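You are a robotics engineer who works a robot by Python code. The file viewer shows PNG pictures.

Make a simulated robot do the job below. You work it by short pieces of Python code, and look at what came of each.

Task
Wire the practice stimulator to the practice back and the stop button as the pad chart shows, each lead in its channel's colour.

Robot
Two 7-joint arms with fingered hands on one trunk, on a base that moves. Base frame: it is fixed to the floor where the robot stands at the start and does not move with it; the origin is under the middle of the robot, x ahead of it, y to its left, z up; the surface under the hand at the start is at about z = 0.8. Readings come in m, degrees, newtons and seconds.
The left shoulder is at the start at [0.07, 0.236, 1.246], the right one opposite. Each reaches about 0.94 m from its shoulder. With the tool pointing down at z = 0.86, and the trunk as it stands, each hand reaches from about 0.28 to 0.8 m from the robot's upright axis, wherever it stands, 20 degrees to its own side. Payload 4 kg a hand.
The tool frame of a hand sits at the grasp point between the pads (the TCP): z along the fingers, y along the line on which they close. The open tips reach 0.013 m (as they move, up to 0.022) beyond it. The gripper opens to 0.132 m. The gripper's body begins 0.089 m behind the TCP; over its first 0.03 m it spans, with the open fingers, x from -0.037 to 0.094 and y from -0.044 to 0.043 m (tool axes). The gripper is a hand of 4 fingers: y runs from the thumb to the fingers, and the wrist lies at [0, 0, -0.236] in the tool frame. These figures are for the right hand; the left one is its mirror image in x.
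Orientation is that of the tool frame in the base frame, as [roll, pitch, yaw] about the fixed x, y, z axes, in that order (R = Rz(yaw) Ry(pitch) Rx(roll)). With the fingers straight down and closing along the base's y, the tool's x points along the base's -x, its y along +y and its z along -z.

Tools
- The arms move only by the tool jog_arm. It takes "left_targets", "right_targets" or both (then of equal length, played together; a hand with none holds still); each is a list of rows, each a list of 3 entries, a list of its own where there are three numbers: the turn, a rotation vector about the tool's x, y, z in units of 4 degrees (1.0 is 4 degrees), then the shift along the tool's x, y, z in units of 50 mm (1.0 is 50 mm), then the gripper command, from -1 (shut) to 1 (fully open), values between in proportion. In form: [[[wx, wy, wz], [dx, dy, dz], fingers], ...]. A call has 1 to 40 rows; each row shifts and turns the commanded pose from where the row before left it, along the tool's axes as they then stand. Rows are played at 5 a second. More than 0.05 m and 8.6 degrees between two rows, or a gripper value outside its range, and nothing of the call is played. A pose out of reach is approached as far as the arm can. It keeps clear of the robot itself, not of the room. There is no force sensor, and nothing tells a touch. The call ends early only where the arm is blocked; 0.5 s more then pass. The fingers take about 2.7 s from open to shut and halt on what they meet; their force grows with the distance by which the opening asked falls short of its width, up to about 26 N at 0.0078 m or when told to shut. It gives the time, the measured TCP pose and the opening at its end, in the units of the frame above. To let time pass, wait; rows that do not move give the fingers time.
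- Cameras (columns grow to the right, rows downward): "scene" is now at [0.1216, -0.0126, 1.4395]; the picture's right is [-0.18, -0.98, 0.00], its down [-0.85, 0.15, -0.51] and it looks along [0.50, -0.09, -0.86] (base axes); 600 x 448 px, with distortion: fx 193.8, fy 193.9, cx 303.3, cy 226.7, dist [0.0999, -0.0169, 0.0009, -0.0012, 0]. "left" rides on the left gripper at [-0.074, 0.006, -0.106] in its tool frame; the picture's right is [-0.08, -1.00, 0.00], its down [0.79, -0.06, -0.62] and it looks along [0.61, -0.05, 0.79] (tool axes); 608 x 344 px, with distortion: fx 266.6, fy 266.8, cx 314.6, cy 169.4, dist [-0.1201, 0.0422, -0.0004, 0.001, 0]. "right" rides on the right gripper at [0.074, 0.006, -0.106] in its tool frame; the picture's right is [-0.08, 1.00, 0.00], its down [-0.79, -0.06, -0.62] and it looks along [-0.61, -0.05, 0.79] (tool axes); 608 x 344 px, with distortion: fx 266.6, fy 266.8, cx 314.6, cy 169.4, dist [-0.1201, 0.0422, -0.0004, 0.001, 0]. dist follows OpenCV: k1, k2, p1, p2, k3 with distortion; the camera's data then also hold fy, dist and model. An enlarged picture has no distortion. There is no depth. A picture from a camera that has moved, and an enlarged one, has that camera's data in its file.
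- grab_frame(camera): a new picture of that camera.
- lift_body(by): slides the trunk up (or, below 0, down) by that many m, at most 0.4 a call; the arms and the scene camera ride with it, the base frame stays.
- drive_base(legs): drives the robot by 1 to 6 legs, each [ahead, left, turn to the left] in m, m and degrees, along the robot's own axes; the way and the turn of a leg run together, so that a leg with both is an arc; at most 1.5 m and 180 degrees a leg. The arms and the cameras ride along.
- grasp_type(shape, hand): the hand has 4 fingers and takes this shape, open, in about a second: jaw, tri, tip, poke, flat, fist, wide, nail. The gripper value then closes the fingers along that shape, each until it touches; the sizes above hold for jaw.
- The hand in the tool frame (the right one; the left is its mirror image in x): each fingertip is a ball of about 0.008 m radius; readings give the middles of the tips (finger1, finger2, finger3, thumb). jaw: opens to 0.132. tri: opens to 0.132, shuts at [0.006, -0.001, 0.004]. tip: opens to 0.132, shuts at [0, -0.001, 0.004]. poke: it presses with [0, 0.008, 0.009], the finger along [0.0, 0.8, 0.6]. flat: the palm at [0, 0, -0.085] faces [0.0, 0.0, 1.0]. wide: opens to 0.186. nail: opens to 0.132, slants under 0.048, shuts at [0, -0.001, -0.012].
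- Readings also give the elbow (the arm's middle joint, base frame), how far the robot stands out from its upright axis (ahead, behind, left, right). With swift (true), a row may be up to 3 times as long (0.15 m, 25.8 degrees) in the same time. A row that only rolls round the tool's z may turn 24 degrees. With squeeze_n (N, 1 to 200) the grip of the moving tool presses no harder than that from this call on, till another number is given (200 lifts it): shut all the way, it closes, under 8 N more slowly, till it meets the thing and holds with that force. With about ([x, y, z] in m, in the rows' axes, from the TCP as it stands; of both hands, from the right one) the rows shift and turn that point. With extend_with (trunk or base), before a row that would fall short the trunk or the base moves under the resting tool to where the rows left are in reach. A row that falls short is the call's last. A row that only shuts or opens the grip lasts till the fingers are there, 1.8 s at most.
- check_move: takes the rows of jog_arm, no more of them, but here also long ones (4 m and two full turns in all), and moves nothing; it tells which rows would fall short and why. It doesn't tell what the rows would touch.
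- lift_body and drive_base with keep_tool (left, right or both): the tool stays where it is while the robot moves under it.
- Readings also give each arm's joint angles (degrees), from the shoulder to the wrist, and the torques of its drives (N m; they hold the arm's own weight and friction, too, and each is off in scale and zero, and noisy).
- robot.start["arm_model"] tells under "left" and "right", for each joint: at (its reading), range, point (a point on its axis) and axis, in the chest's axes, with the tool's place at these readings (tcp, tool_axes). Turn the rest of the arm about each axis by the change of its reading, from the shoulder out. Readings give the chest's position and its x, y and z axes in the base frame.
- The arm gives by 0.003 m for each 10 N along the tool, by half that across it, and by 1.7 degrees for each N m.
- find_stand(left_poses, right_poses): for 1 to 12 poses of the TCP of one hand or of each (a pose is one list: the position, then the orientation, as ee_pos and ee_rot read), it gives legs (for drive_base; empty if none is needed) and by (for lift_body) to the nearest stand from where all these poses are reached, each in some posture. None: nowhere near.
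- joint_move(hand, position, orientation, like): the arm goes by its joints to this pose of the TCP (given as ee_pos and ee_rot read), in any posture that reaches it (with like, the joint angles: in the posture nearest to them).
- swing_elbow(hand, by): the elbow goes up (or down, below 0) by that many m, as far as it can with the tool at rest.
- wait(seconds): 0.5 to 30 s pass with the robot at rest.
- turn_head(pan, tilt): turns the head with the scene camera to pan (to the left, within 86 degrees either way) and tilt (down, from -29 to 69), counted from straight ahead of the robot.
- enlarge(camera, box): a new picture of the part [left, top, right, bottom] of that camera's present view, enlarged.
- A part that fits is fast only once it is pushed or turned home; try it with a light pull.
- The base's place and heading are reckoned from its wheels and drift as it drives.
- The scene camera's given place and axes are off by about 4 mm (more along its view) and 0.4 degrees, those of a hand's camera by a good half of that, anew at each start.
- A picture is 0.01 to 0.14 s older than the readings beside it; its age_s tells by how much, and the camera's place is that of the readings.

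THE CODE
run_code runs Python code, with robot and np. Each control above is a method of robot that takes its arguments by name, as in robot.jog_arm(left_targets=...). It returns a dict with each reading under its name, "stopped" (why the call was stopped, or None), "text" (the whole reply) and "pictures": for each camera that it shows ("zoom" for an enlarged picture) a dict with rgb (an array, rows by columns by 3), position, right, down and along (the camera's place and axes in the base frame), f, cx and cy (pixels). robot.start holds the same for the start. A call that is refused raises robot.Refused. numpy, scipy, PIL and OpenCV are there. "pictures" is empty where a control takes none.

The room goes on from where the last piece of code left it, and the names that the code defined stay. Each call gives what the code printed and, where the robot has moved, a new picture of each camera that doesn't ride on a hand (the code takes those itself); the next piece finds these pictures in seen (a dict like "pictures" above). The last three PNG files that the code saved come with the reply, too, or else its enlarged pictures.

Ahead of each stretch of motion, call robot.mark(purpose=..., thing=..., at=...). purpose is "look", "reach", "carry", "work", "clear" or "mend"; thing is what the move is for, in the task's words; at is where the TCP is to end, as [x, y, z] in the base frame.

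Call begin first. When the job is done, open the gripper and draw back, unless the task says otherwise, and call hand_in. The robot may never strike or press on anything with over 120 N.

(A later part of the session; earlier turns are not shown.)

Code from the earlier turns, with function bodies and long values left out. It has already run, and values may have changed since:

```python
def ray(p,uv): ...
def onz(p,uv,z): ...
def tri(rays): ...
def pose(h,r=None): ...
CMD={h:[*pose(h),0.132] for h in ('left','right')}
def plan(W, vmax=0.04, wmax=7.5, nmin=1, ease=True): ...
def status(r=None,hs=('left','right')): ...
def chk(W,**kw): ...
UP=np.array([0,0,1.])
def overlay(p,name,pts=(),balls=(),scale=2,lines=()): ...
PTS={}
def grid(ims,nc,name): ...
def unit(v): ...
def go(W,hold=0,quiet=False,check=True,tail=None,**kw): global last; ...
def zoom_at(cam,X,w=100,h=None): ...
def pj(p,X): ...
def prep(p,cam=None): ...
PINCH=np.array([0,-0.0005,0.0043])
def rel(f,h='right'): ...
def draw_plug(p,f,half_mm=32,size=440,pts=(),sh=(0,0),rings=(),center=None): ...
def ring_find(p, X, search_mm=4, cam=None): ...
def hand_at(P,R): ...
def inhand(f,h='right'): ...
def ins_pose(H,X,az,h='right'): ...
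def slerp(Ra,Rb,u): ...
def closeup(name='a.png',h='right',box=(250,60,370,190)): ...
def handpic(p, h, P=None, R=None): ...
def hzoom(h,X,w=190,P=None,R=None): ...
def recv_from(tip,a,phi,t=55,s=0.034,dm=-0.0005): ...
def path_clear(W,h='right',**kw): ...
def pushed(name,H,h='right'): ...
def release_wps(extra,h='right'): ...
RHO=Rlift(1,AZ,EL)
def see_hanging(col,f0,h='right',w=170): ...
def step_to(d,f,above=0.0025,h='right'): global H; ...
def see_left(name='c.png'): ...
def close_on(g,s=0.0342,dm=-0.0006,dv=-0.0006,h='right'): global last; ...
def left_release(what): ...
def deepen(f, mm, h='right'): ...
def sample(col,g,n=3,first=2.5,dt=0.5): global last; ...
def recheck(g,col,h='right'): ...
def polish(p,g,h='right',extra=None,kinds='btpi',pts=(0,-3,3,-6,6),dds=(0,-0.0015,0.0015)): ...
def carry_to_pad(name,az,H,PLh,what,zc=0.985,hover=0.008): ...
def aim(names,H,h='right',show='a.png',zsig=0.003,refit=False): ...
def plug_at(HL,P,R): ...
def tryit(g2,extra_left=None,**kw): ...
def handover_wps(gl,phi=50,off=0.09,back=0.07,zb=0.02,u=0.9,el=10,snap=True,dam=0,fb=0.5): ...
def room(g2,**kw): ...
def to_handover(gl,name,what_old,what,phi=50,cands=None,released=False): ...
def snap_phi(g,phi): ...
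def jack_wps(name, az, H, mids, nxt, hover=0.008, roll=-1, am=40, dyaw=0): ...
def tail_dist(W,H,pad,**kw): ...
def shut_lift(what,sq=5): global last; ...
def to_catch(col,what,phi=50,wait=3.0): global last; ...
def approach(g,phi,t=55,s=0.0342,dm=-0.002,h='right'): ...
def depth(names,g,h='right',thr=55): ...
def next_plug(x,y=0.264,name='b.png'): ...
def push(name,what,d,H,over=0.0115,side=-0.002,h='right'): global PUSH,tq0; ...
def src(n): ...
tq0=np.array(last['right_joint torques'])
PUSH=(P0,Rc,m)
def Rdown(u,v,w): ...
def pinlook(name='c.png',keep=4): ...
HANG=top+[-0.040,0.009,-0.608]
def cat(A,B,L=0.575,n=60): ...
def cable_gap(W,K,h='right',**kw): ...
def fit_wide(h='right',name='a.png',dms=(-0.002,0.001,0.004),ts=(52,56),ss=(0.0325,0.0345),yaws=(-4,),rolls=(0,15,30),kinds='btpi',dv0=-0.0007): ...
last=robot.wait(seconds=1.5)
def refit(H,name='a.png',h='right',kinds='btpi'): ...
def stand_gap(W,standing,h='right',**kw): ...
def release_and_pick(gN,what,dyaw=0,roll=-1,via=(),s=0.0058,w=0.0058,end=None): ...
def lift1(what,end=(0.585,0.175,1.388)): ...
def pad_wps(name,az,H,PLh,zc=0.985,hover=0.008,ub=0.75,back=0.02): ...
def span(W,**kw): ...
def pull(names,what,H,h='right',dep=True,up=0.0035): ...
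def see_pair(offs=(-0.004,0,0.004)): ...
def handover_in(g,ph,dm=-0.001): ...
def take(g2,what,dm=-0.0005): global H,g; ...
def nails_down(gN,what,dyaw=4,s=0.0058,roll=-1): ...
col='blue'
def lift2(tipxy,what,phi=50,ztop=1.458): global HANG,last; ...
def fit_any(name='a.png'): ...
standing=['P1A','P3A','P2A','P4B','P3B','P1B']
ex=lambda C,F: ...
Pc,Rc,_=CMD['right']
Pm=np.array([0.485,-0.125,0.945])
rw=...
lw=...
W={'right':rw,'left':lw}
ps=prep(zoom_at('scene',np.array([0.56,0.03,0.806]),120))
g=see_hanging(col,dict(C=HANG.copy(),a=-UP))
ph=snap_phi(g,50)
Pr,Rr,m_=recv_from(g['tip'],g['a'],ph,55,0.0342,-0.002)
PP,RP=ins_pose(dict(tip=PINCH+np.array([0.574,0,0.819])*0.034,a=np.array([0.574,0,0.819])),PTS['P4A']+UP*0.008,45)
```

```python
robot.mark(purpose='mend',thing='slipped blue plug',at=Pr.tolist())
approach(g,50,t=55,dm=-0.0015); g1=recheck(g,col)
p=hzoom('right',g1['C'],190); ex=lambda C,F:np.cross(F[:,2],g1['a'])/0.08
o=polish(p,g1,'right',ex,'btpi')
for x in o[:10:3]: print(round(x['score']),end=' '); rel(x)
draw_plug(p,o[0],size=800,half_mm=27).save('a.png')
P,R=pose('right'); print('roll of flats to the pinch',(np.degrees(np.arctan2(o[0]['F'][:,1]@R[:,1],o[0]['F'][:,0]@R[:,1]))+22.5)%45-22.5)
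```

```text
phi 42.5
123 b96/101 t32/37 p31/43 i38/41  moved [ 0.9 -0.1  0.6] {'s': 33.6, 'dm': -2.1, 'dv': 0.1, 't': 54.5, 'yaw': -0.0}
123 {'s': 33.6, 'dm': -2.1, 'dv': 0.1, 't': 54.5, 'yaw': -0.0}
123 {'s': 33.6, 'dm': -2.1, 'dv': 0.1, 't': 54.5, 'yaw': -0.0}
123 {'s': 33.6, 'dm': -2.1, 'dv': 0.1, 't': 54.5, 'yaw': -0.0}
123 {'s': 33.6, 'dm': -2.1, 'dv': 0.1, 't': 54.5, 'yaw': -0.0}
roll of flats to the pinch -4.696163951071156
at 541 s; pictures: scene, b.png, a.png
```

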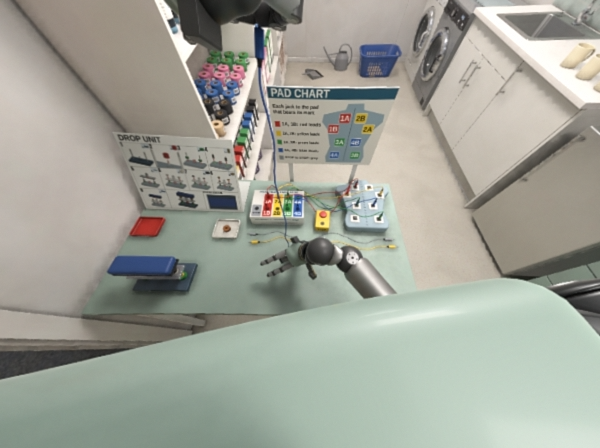

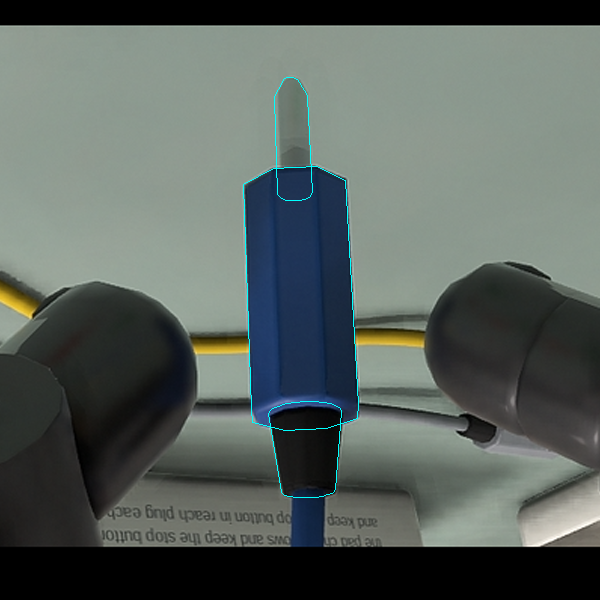

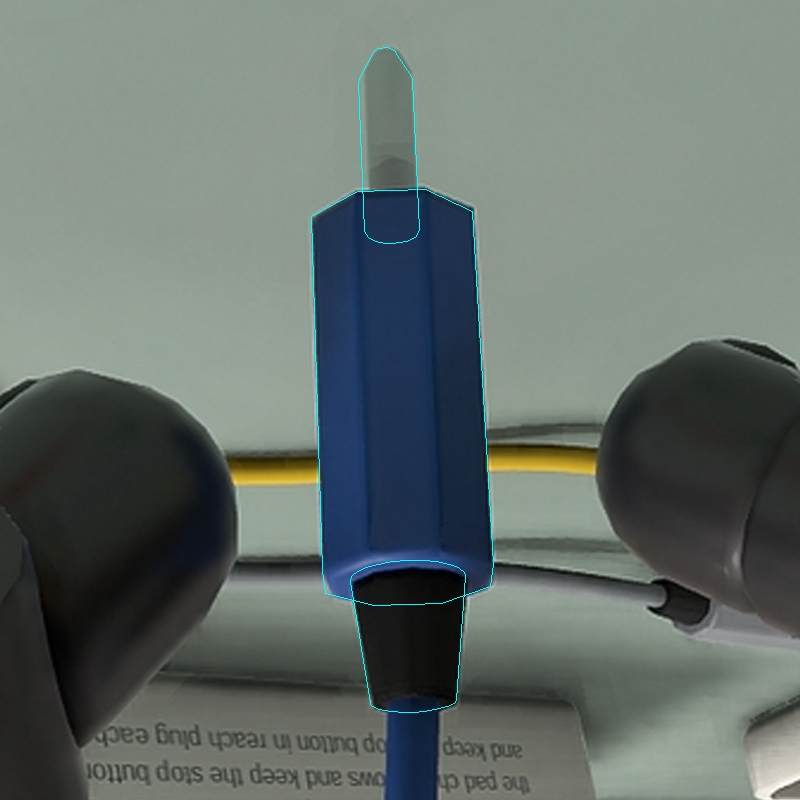

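```python
close_on(o[0],s=0.0342,dm=-0.001,dv=-0.0004); g=fit_any(); H=inhand(g); print(last['right_fingertips'])
```

```text
shift [1.2 0.3 0.5]
t 542.4 w 0.0092
[(97, 54.2), (97, 54.1), (97, 54.1), (97, 54.1)] b75/83 t34/34 p19/51 i17/27  {'s': 34.8, 'dm': -1.9, 'dv': -0.2, 't': 54.2, 'yaw': -1.7}
[(97, 54.3), (97, 54.3), (97, 54.3), (96, 54.3)] b71/79 t34/34 p23/53 i17/24  {'s': 34.7, 'dm': -2.0, 'dv': -0.3, 't': 54.3, 'yaw': -2.1}
[[0.0234, 0.099, -0.0084], [0.0009, 0.0101, 0.004], [-0.0231, 0.0998, -0.0085], [-0.0001, -0.0136, 0.0034]]
at 542 s; pictures: scene, a.png
```

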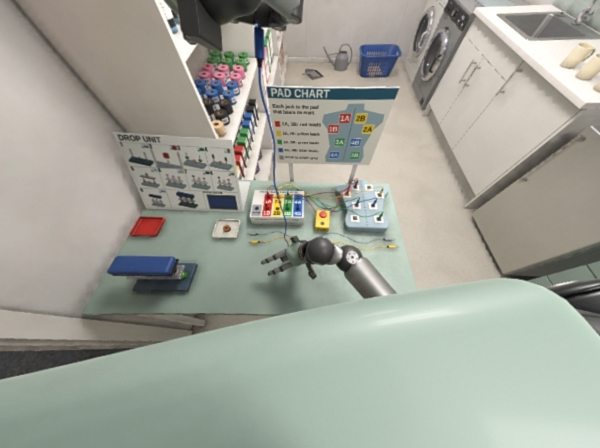

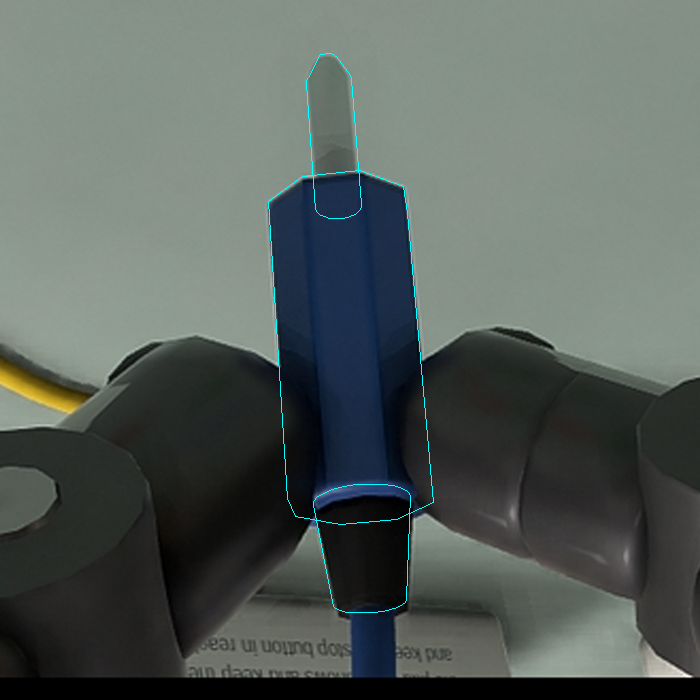

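```python
obs={}; ims=[]
for cam in ('scene','left','right'):
    for n in ('P4A','PSTOP','JSTOP','J2B','P2B'):
        try:
            p=prep(zoom_at('scene',PTS[n],100)) if cam=='scene' else hzoom(cam,PTS[n],102)
            c=pj(p,PTS[n])[0]; hh,ww=p['rgb'].shape[:2]
            if not(10<c[0]<ww-10 and 10<c[1]<hh-10): continue
            uv,sc=ring_find(p,PTS[n],6); Xr=onz(p,uv,PTS[n][2]); ims.append(draw_plug(p,None,half_mm=14,size=200,rings=[Xr],center=Xr))
            print(cam,n,round(sc),((Xr-PTS[n])*1000).round(1)); obs[cam,n]=(ray(p,uv),sc)
        except Exception as e: print(cam,n,'x',e)
grid(ims,5,'a.png')
```

```text
scene P4A 58 [0.1 1.1 0. ]
scene PSTOP 71 [ 0.2 -0.8  0. ]
scene JSTOP 86 [-0.8  0.1  0. ]
scene J2B 83 [-0.8  0.5  0. ]
scene P2B 58 [-0.5  1.3  0. ]
left P4A 5 [3.9 1.3 0. ]
left PSTOP 73 [ 2.3 -4.9  0. ]
left JSTOP 1 [ 4.6 -5.   0. ]
left J2B 90 [ 2.3 -2.4  0. ]
left P2B 80 [ 4.2 -3.7  0. ]
right JSTOP 25 [-11.3  -8.2   0. ]
right J2B 62 [-11.8  -5.    0. ]
at 542 s; pictures: a.png
```

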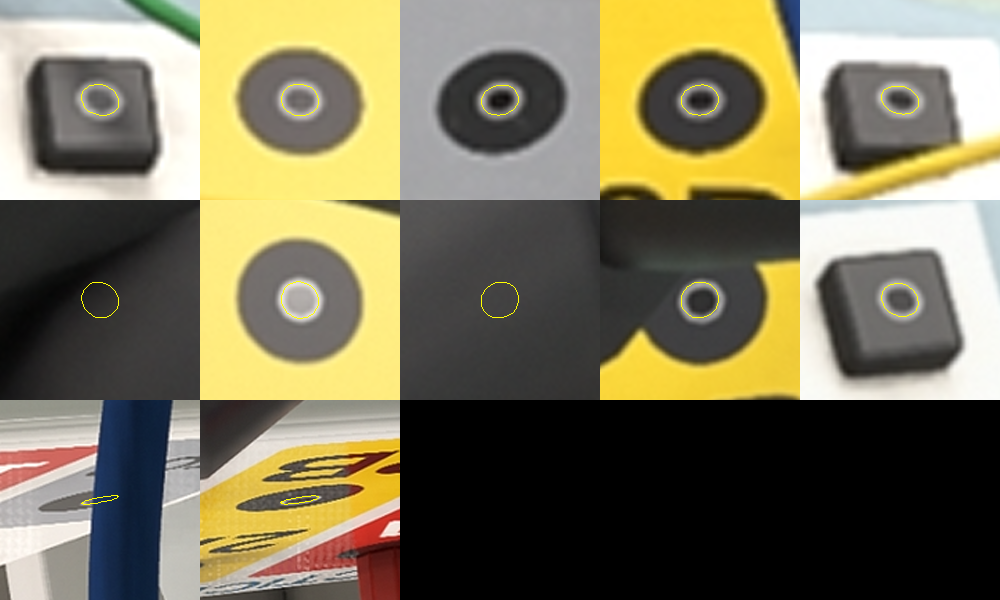

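```python
if 'PSTOP0' not in globals():
    PSTOP0=PTS['PSTOP'].copy(); PTS['PSTOP']=PSTOP0+np.array([-0.8,-1.45,1.6])/1000
print(PTS['PSTOP'],last['t'],last['right_grip_width'])
g=refit(H,name=None); H=inhand(g)
what='blue plug to pad 4A'
W=pad_wps('P4A',42,H,(0.655,0.05,1.22),zc=0.96,ub=0.8,back=0.01)
path_clear(W,vmax=0.035); stand_gap(W,standing,vmax=0.035); span(W,vmax=0.035)
robot.mark(purpose='carry',thing=what,at=W['right'][-1][0].tolist()); go(W,vmax=0.035,quiet=True)
print(last['t'],last['right_joint angles'],last['right_elbow'])
g=refit(H,name='c.png'); H=inhand(g)
NB=['P4A','PSTOP']; Xj,d,f=aim(NB,H)
```

```text
[ 0.6639 -0.0483  0.8366] 542.4 0.0092
96 b70/76 t35/35 p19/51 i18/26  {'s': 34.6, 'dm': -1.8, 'dv': -0.3, 't': 54.2, 'yaw': -2.1}
max x 0.718 min z 0.866 hands gap 202 rows 15
gap to standing plugs and their cable bows [308, 293, 279, 263, 241, 217, 192, 167, 144, 124, 101, 72, 54, 46, 40]
span [0.525 0.475 0.431 0.401 0.343 0.374]
547.6 [13.9, 65.5, -31.9, 105.7, -45.4, -14.5, -23.6] [0.351, -0.5022, 1.2026]
92 b69/73 t35/36 p21/36 i17/24  {'s': 34.4, 'dm': -2.4, 'dv': -0.7, 't': 54.0, 'yaw': -3.3}
P4A 90 [0.3 1.  0. ]; PSTOP 90 [-0.5  2.1  0. ]; 
 offset mm [-0.7 -0.1  1.1] +- [0.5 0.5 0.5] yaw 0.12 rms 0.22
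tip->ring mm [-3.   1.9 -7. ] tilt 1.3
at 548 s; pictures: scene, c.png, b.png, a.png
```

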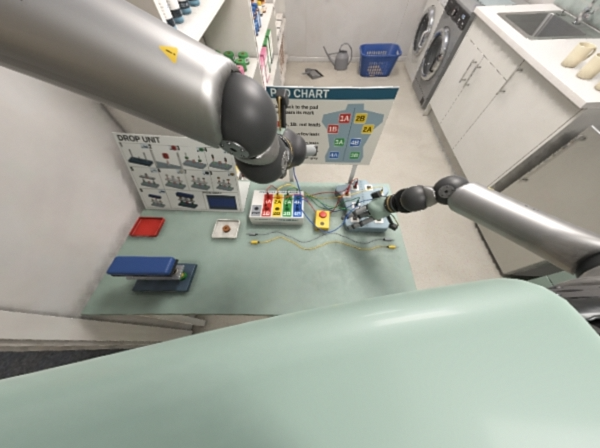

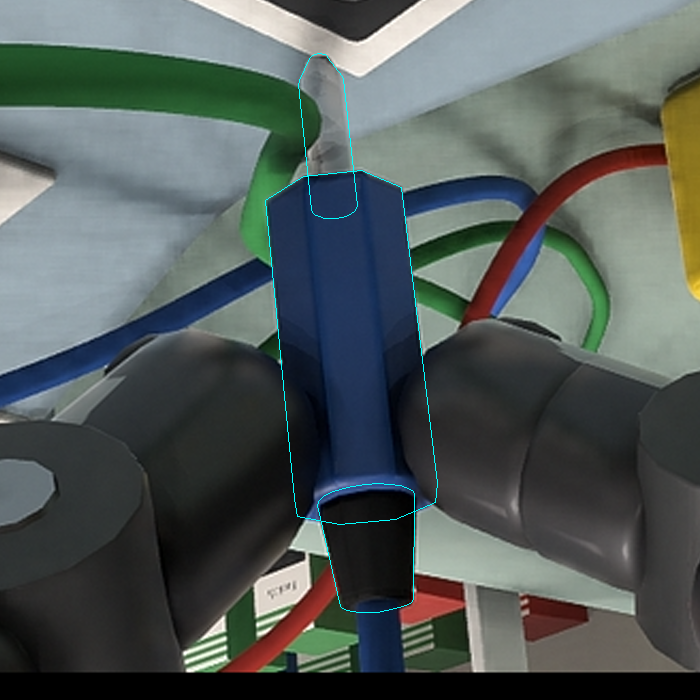

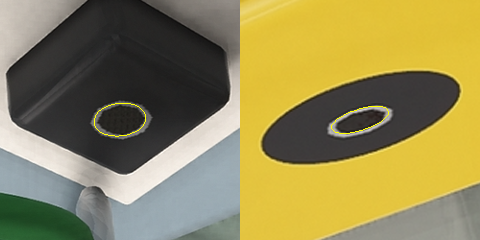

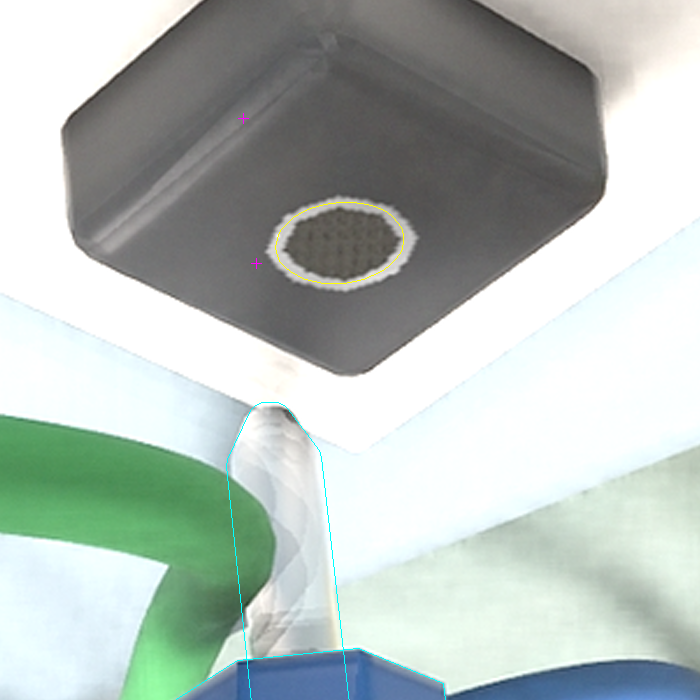

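```python
f=deepen(f,-0.2); step_to(Xj-f['tip'],f,above=0.0025)
g=refit(H,name='c.png'); H=inhand(g)
Xj,d,f=aim(NB,H)
```

```text
92 b72/75 t37/37 p16/46 i18/28  {'s': 34.4, 'dm': -2.2, 'dv': -0.7, 't': 54.5, 'yaw': -3.3}
P4A 69 [1.6 0.6 0. ]; PSTOP 90 [0.9 2.  0. ]; 
 offset mm [ 0.3 -0.6  1.2] +- [0.5 0.5 0.5] yaw 0.08 rms 0.18
tip->ring mm [-0.1  0.5 -1.1] tilt 1.4
at 549 s; pictures: scene, c.png, b.png, a.png
```

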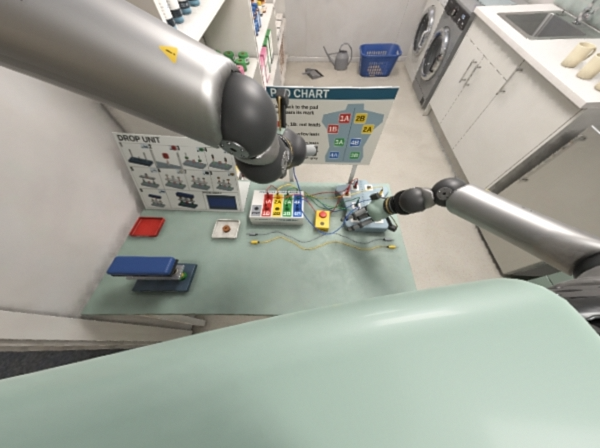

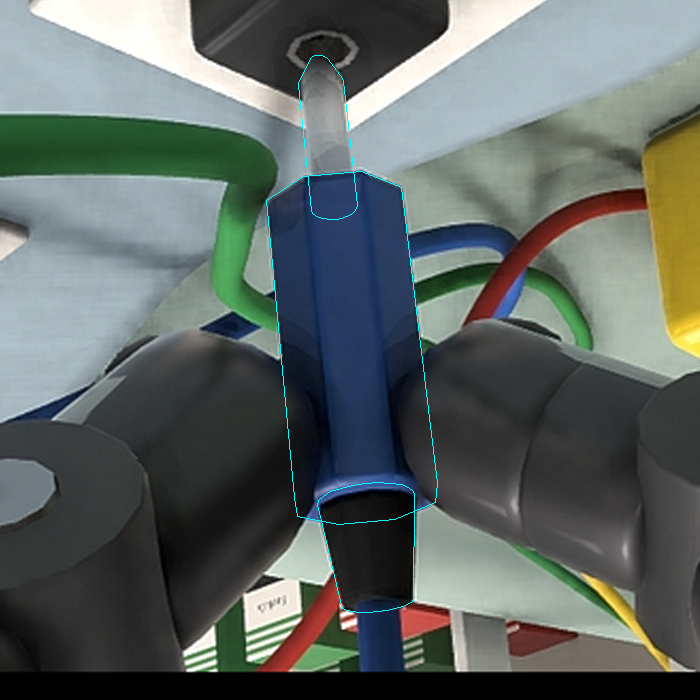

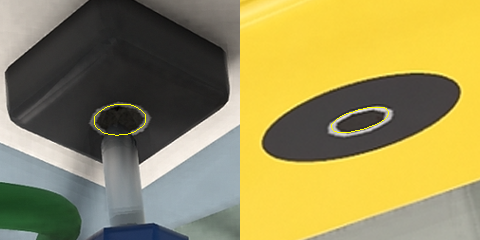

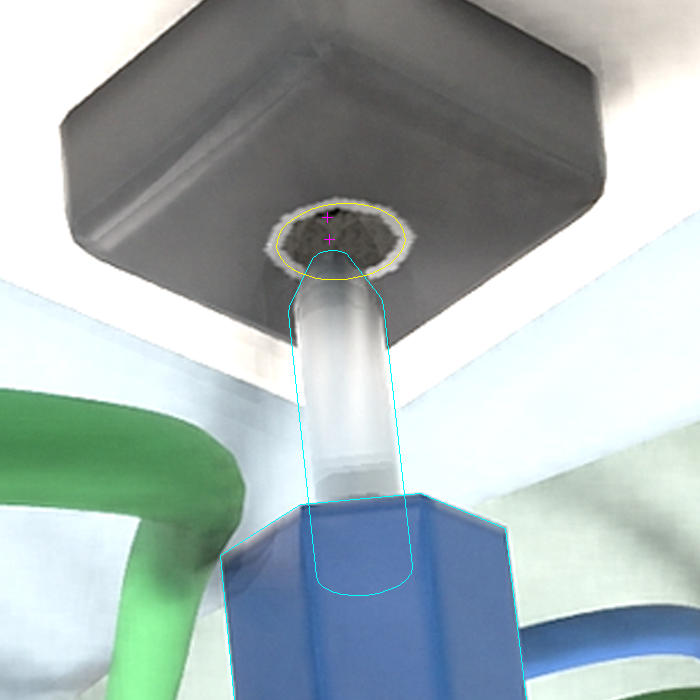

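```python
def feed(name,what,d,H,deep=0.004,h='right'):
    global tq0,PUSH
    Pc,Rc,_=CMD[h]; m=-unit(np.r_[Rc[:2,0],0]); tq0=np.array(last[h+'_joint torques']); P0=Pc+d; PUSH=(P0,Rc,m)
    robot.mark(purpose='work',thing=what,at=(P0-UP*0.014).tolist())
    go({h:[(P0+UP*min(0.0012,-d[2]),Rc,0),(P0-UP*deep,Rc,0)]},vmax=0.003,ease=False,quiet=True,tol=0.03)
    g=pushed(name,H,h); p=hzoom(h,PTS[name]+UP*0.005,102); q=dict(p,rgb=(np.clip(p['rgb']/255.*1.6,0,1)**0.7*255).astype(np.uint8))
    draw_plug(q,None,half_mm=14,size=700,center=g['tip']+UP*0.008).save('c.png'); return g
def press(name,H,over=0.0115,side=-0.002,h='right'):
    P0,Rc,m=PUSH
    go({h:[(P0-UP*(0.014+over)+m*side,Rc,0)]},vmax=0.004,ease=False,quiet=True,tol=0.03); return pushed(name,H,h)
what='blue plug in pad 4A'; f=deepen(f,-0.3); d=Xj-f['tip']; print((d*1000).round(1))
g=feed('P4A',what,d,H); depth(NB,g)
```

```text
[ 0.   0.7 -1.2]
t 549.6 err [ 3.  -2.4 -1.4] force [-1.4 -1.3  0.7] w 0.0086
79 b64/68 t35/36 p0/0 i35/38  [ 0.005 -0.036 -0.999] {'s': 34.3, 'dm': -2.5, 'dv': -0.7, 't': 53.7, 'yaw': -3.7}
gap under the body mm 11.0 rings 1 rms 0.09
at 550 s; pictures: scene, a.png, c.png, b.png
```

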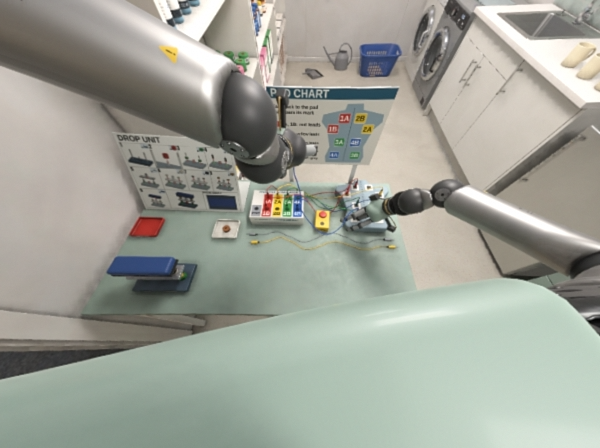

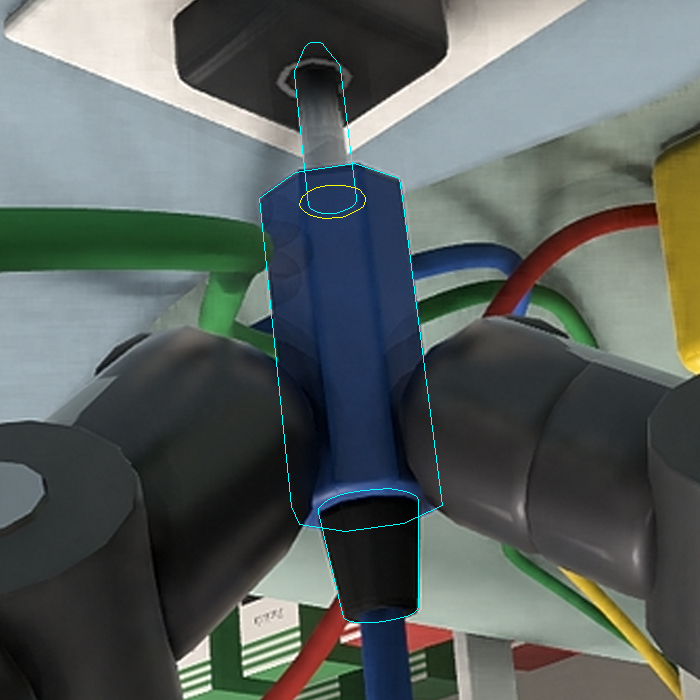

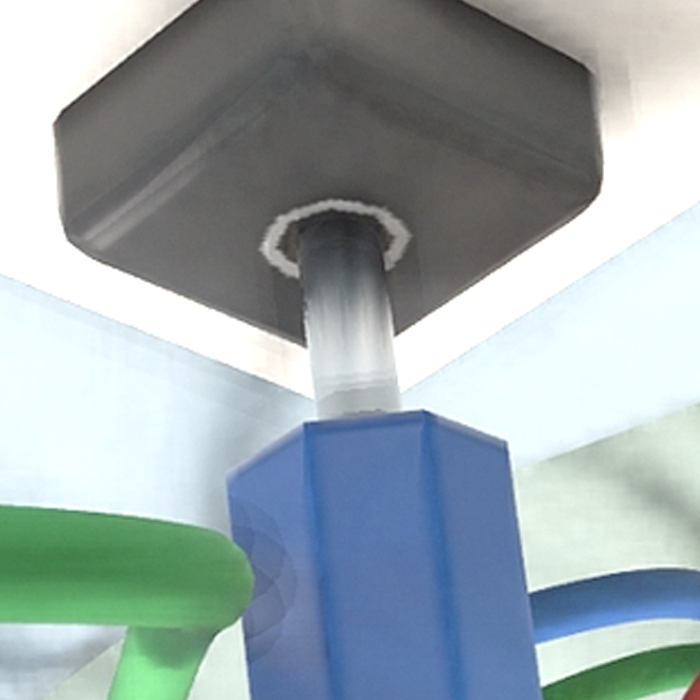

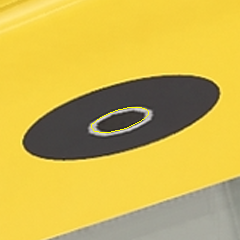

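```python
g=press('P4A',H,side=-0.0005); depth(NB,g); closeup('c.png')
```

```text
t 551.0 err [ 2.9 -1.6  5.5] force [ -1.5   0.2 -14.8] w 0.0095
68 b56/64 t36/36 p0/0 i18/30  [ 0.022 -0.008 -1.   ] {'s': 31.9, 'dm': -2.6, 'dv': -0.9, 't': 54.8, 'yaw': -2.9}
gap under the body mm -0.0 rings 1 rms 0.1
at 551 s; pictures: scene, a.png, b.png, c.png
```

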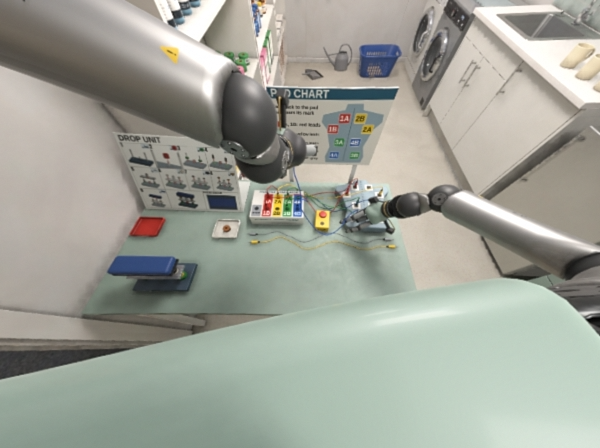

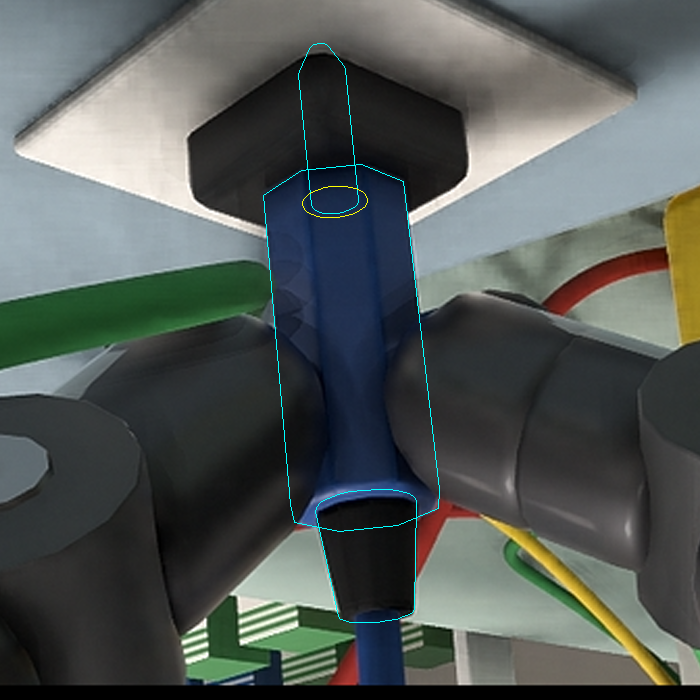

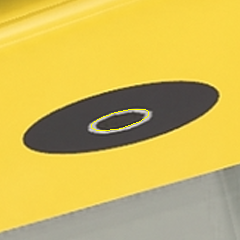

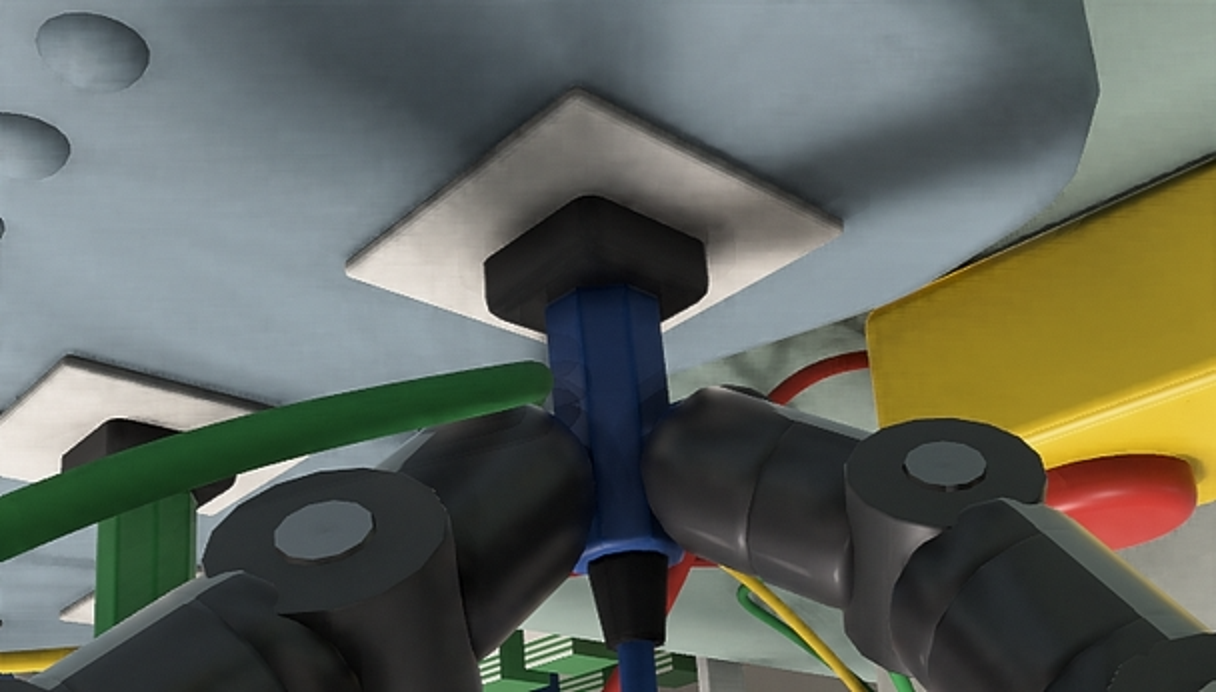

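```python
g=pull(NB,what,H,up=0.003); closeup('a.png')
gl=see_left(); HLk=inhand(gl,'left')
ps=prep(zoom_at('scene',np.array([0.68,-0.1,0.93]),150)); overlay(ps,'b.png')
```

```text
t 551.9 err [ 1.2 -3.9 -5.7] force [-1.1  2.2  3.9] w 0.0084
70 b54/60 t35/36 p0/0 i18/29  [ 0.015 -0.03  -0.999] {'s': 33.3, 'dm': -3.1, 'dv': -0.2, 't': 54.5, 'yaw': -3.9}
gap under the body mm -0.2 rings 1 rms 0.2
left plug 58 b61/67 t13/13 p0/0 i28/29  tip (tool) [-4.9 -1.7 -4.2] a (tool) [-1.     0.014 -0.023]
at 552 s; pictures: scene, a.png, c.png, b.png
```

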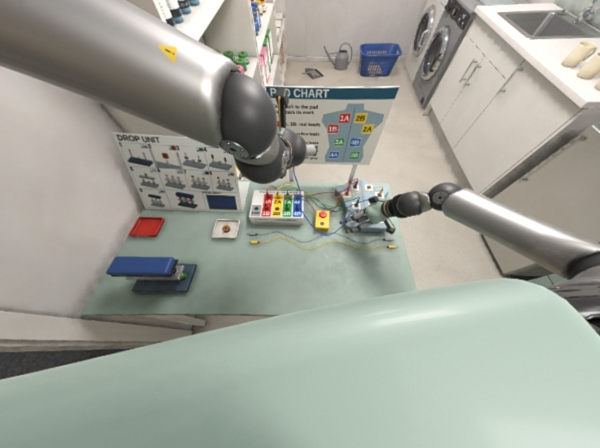

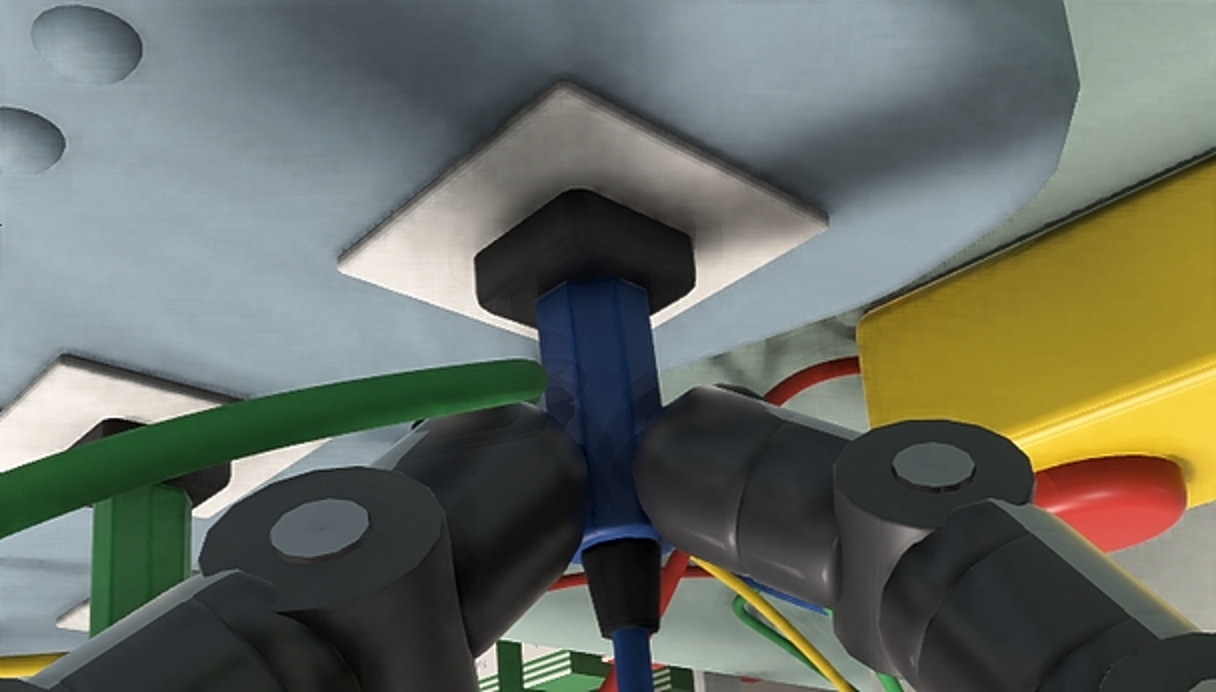

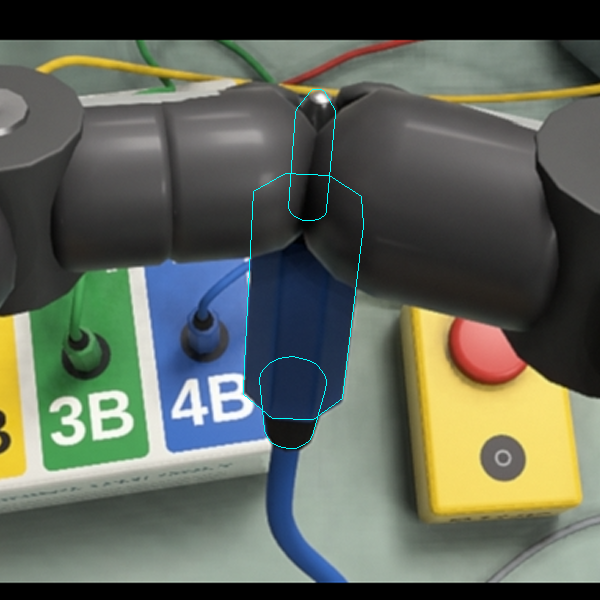

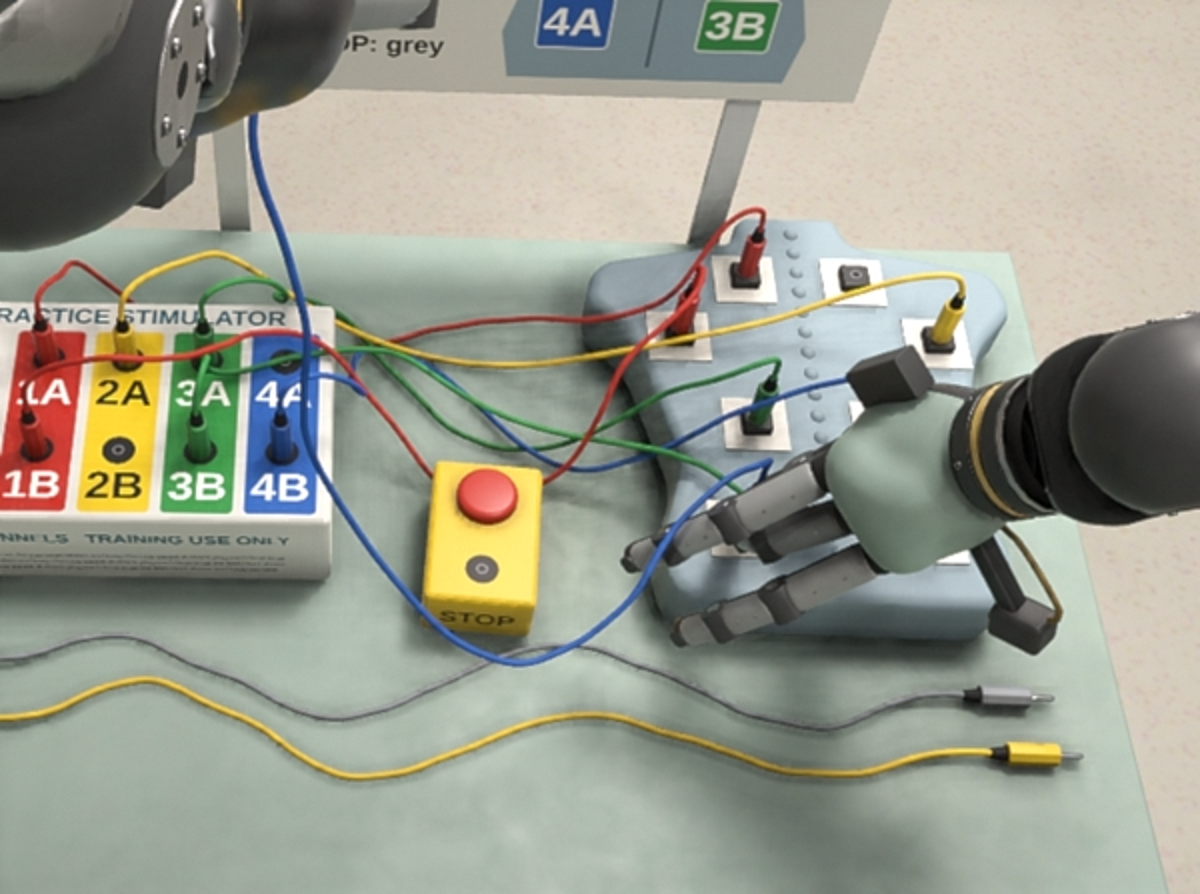

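```python
P0,Rc,m=PUSH
rw=release_wps([(np.array([0.625,-0.265,0.945]),Rc,0.024),(np.array([0.595,-0.285,0.96]),Rc,0.024)])
W={'right':rw}; pp,rr=plan(W,vmax=0.025)[1]['right']
print([int(1000*min((np.hypot(np.linalg.norm(X[:,:2]-PTS[n][:2],axis=1),np.maximum(0,X[:,2]-PTS[n][2]-0.06))-r-0.003).min() for n in standing)) for X,r in (hand_at(P,R) for P,R in zip(pp,rr))], rw[-1][0])
robot.mark(purpose='clear',thing=what,at=rw[-1][0].tolist())
go(W,vmax=0.025,quiet=True); pinlook()
ps=prep(zoom_at('scene',np.array([0.64,-0.1,0.93]),170)); overlay(ps,'a.png')
pr=handpic(robot.grab_frame(camera='right')['pictures']['right'],'right'); overlay(pr,'b.png')
```

```text
[30, 30, 29, 31, 38, 40, 44, 57, 73, 81] [ 0.595 -0.285  0.96 ]
left tips [[0.4, 6.0, -10.4], [-0.1, -8.6, -13.3]]
at 556 s; pictures: scene, c.png, a.png, b.png
```

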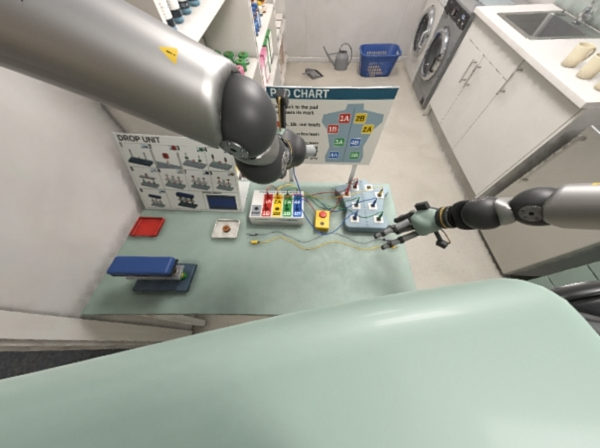

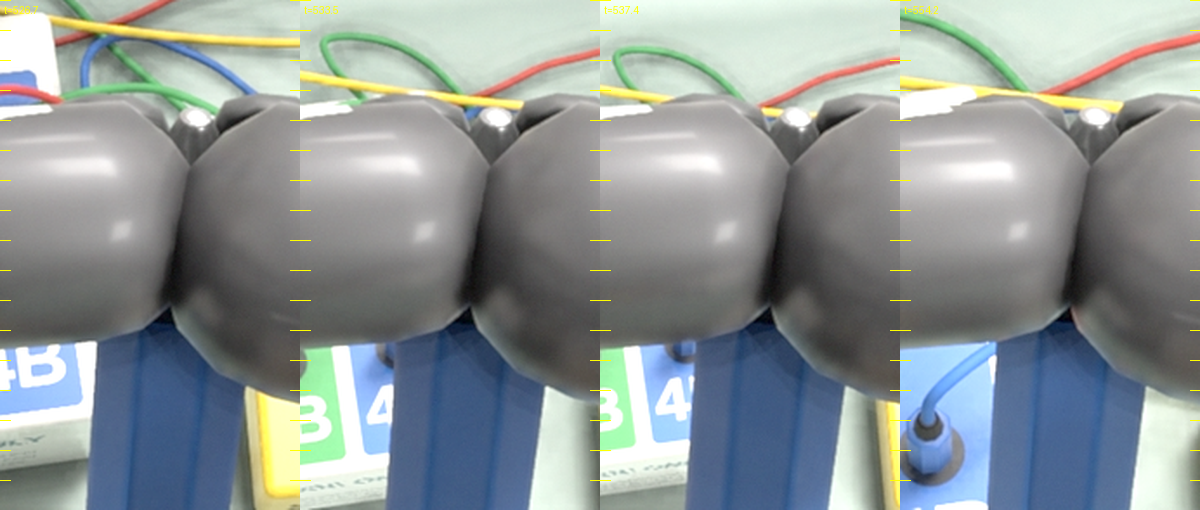

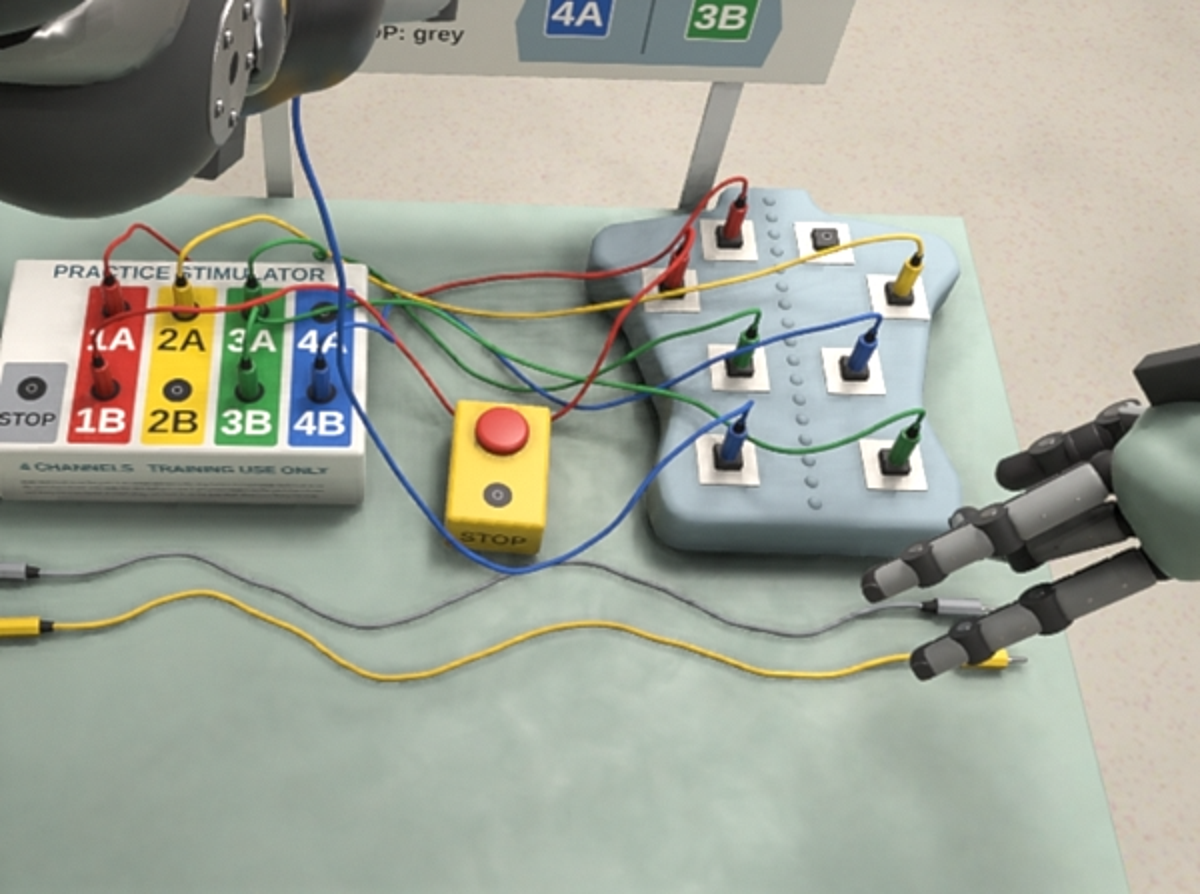

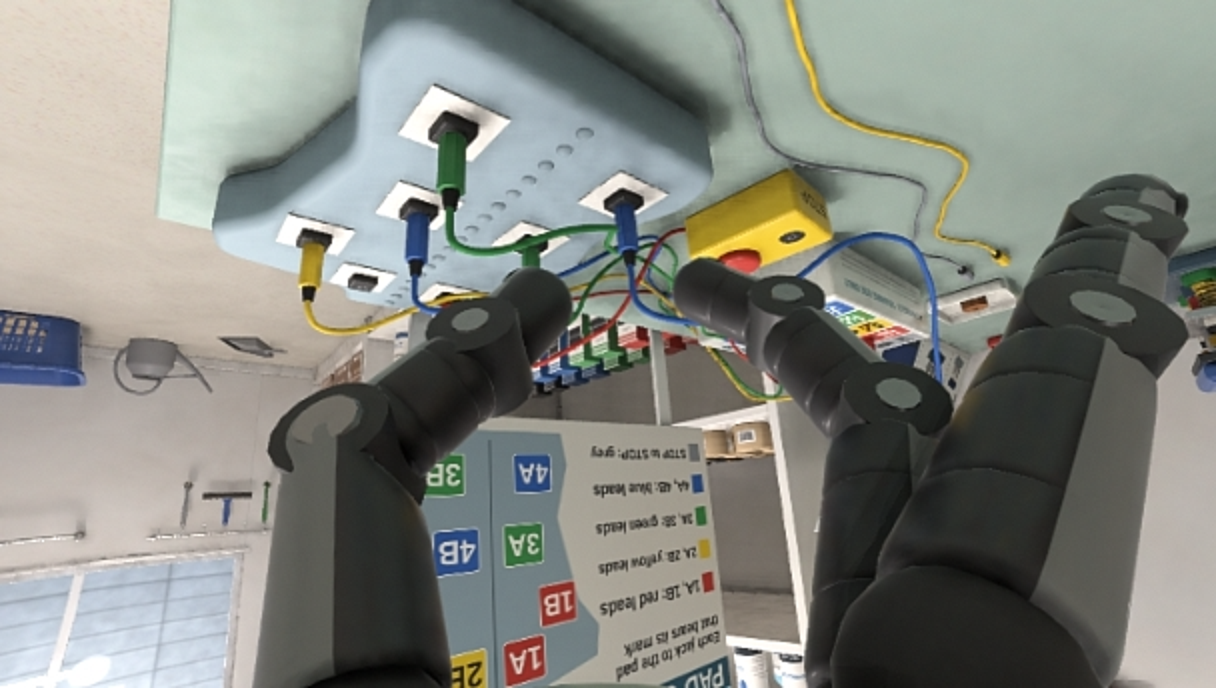

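```python
X1,e=tri([ray(ps,(530/2,572/2)),ray(pr,(875/2,236/2))]); print(X1,e)
pts=[((750,402),0.91),((670,455),0.90),((610,525),0.89),((530,572),0.885),((450,530),0.92),((375,440),0.97),((342,370),1.01),((335,250),1.07),((297,110),1.12)]
Kp=np.array([onz(ps,(u/2,v/2),z) for (u,v),z in pts]+[gl['tail']-gl['a']*0.02]); print(Kp.round(3), np.linalg.norm(np.diff(Kp,axis=0),axis=1).sum())
K=np.vstack([np.linspace(a,b,8) for a,b in zip(Kp[:-1],Kp[1:])])
def hand_route(gl,phi,shift=(0,0,0),**kw):
    rw,rest,ph,Pr=handover_wps(gl,phi,**kw); rest[0]=(rest[0][0]+np.array(shift),)+tuple(rest[0][1:]); return rest,ph,Pr
for phi in (40,):
    rest,ph,Pr=hand_route(gl,phi,(-0.03,0,0.02),zb=0.0,dam=-25)
    print(ph,[x[0].round(3) for x in rest]); path_clear({'right':rest}); print(cable_gap({'right':rest},K))
    rows=plan({'right':rest})[0]['right_targets']; print(robot.check_move(right_targets=rows+[[[0,0,0],[-0.15,0,0.1],rows[-1][2]]]*min(3,40-len(rows)))['text'][:150])
```

```text
[ 0.5998 -0.0632  0.8656] [np.float64(0.003848370785546868), np.float64(0.0038483707855471614)]
[[ 0.685 -0.183  0.91 ]
 [ 0.654 -0.138  0.9  ]
 [ 0.613 -0.104  0.89 ]
 [ 0.585 -0.061  0.885]
 [ 0.589 -0.015  0.92 ]
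 [ 0.61   0.025  0.97 ]
 [ 0.623  0.042  1.01 ]
 [ 0.645  0.045  1.07 ]
 [ 0.679  0.063  1.12 ]
 [ 0.62   0.055  1.168]] 0.5358874416713886
31.665202311501126 [array([ 0.564, -0.13 ,  1.063]), array([0.574, 0.01 , 1.203]), array([0.613, 0.034, 1.202])]
max x 0.671 min z 0.941 hands gap 14 rows 33
[131, 128, 124, 122, 121, 121, 122, 124, 126, 129, 132, 134, 137, 137, 136, 137, 139, 144, 151, 146, 141, 134, 121, 110, 100, 91, 84, 77, 72, 67, 58, 41, 35]
every row is in reach
right fingertips at the last pose, as now bent (base frame): [[0.671, -0.045, 1.163], [0.652, 0.038, 1.182], [0.683, -0.021, 1.1
at 556 s; pictures: scene
```

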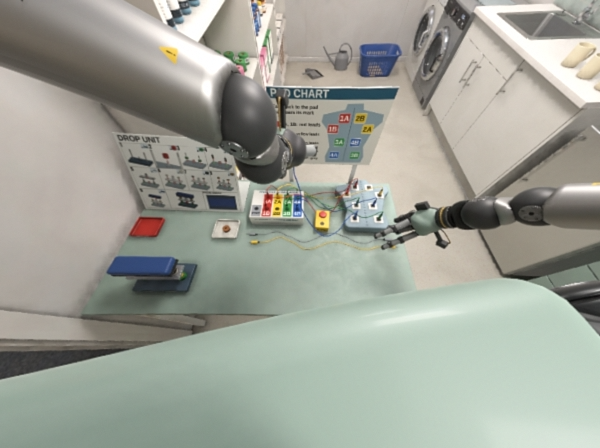

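```python
robot.mark(purpose='reach',thing='other plug of the blue lead',at=Pr.tolist())
go({'right':rest},quiet=True); print('t',last['t'],'phi',round(ph),last['right_joint angles'],last['right_elbow'])
g=see_pair()
```

```text
t 563.7 phi 32 [-5.6, 18.9, -48.5, 123.3, 44.2, 12.9, 108.8] [0.2282, -0.3072, 1.0149]
one cam 105 {'s': 38.2, 'dm': -20.1, 'dv': 6.5, 't': 54.0, 'yaw': 0.7}
160 ['149/169', '82/95'] [[-0.0, -0.0], [-1.1, 0.2]] vs left cam [ 0.1 -1.2  0.5] [ 0.52  -0.08   0.851] {'s': 38.6, 'dm': -19.7, 'dv': 6.4, 't': 55.4, 'yaw': 0.5}
at 564 s; pictures: scene, a.png
```

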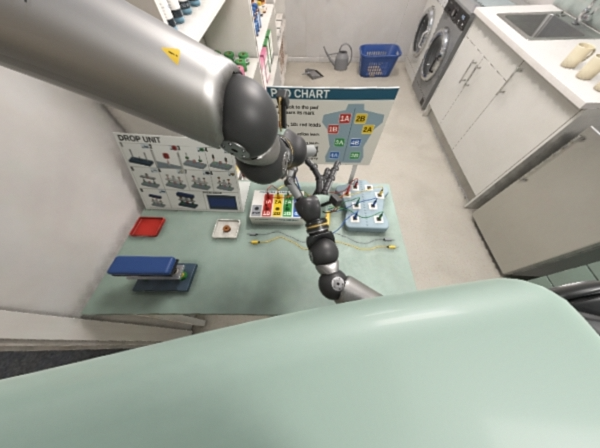

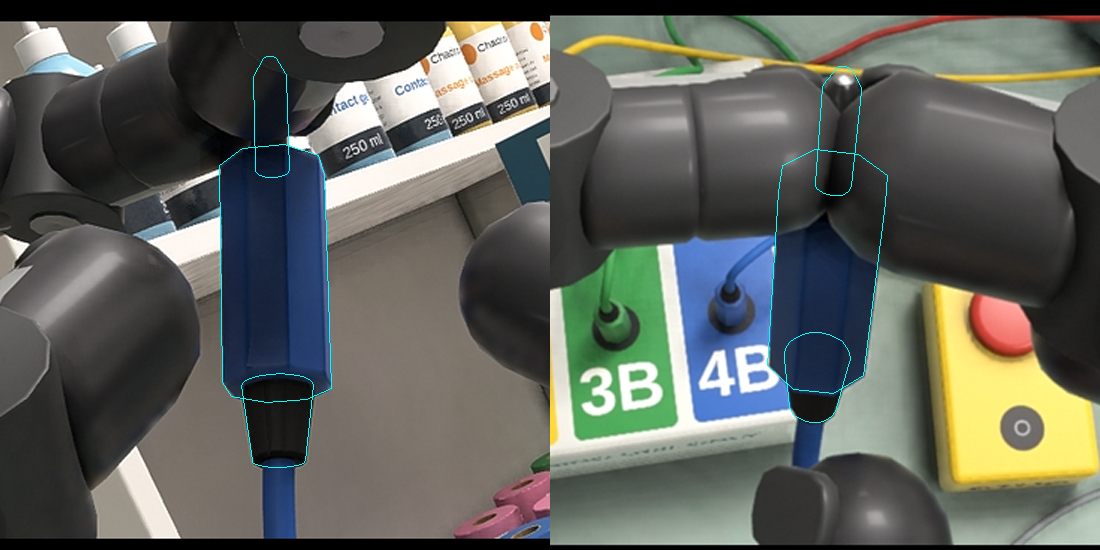

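```python
robot.mark(purpose='reach',thing='other plug of the blue lead',at=(g['tip']-g['a']*0.0345).tolist())
g2=handover_in(g,ph)
```

```text
one cam 102 {'s': 34.0, 'dm': -1.1, 'dv': -0.2, 't': 54.7, 'yaw': 0.1}
157 ['146/175', '76/99'] [[0.0, -0.0], [-0.5, -0.5]] vs left cam [-0.4 -0.6 -0.2] [ 0.521 -0.082  0.85 ] {'s': 33.9, 'dm': -0.8, 'dv': -0.2, 't': 55.7, 'yaw': 0.1}
at 565 s; pictures: scene, a.png
```

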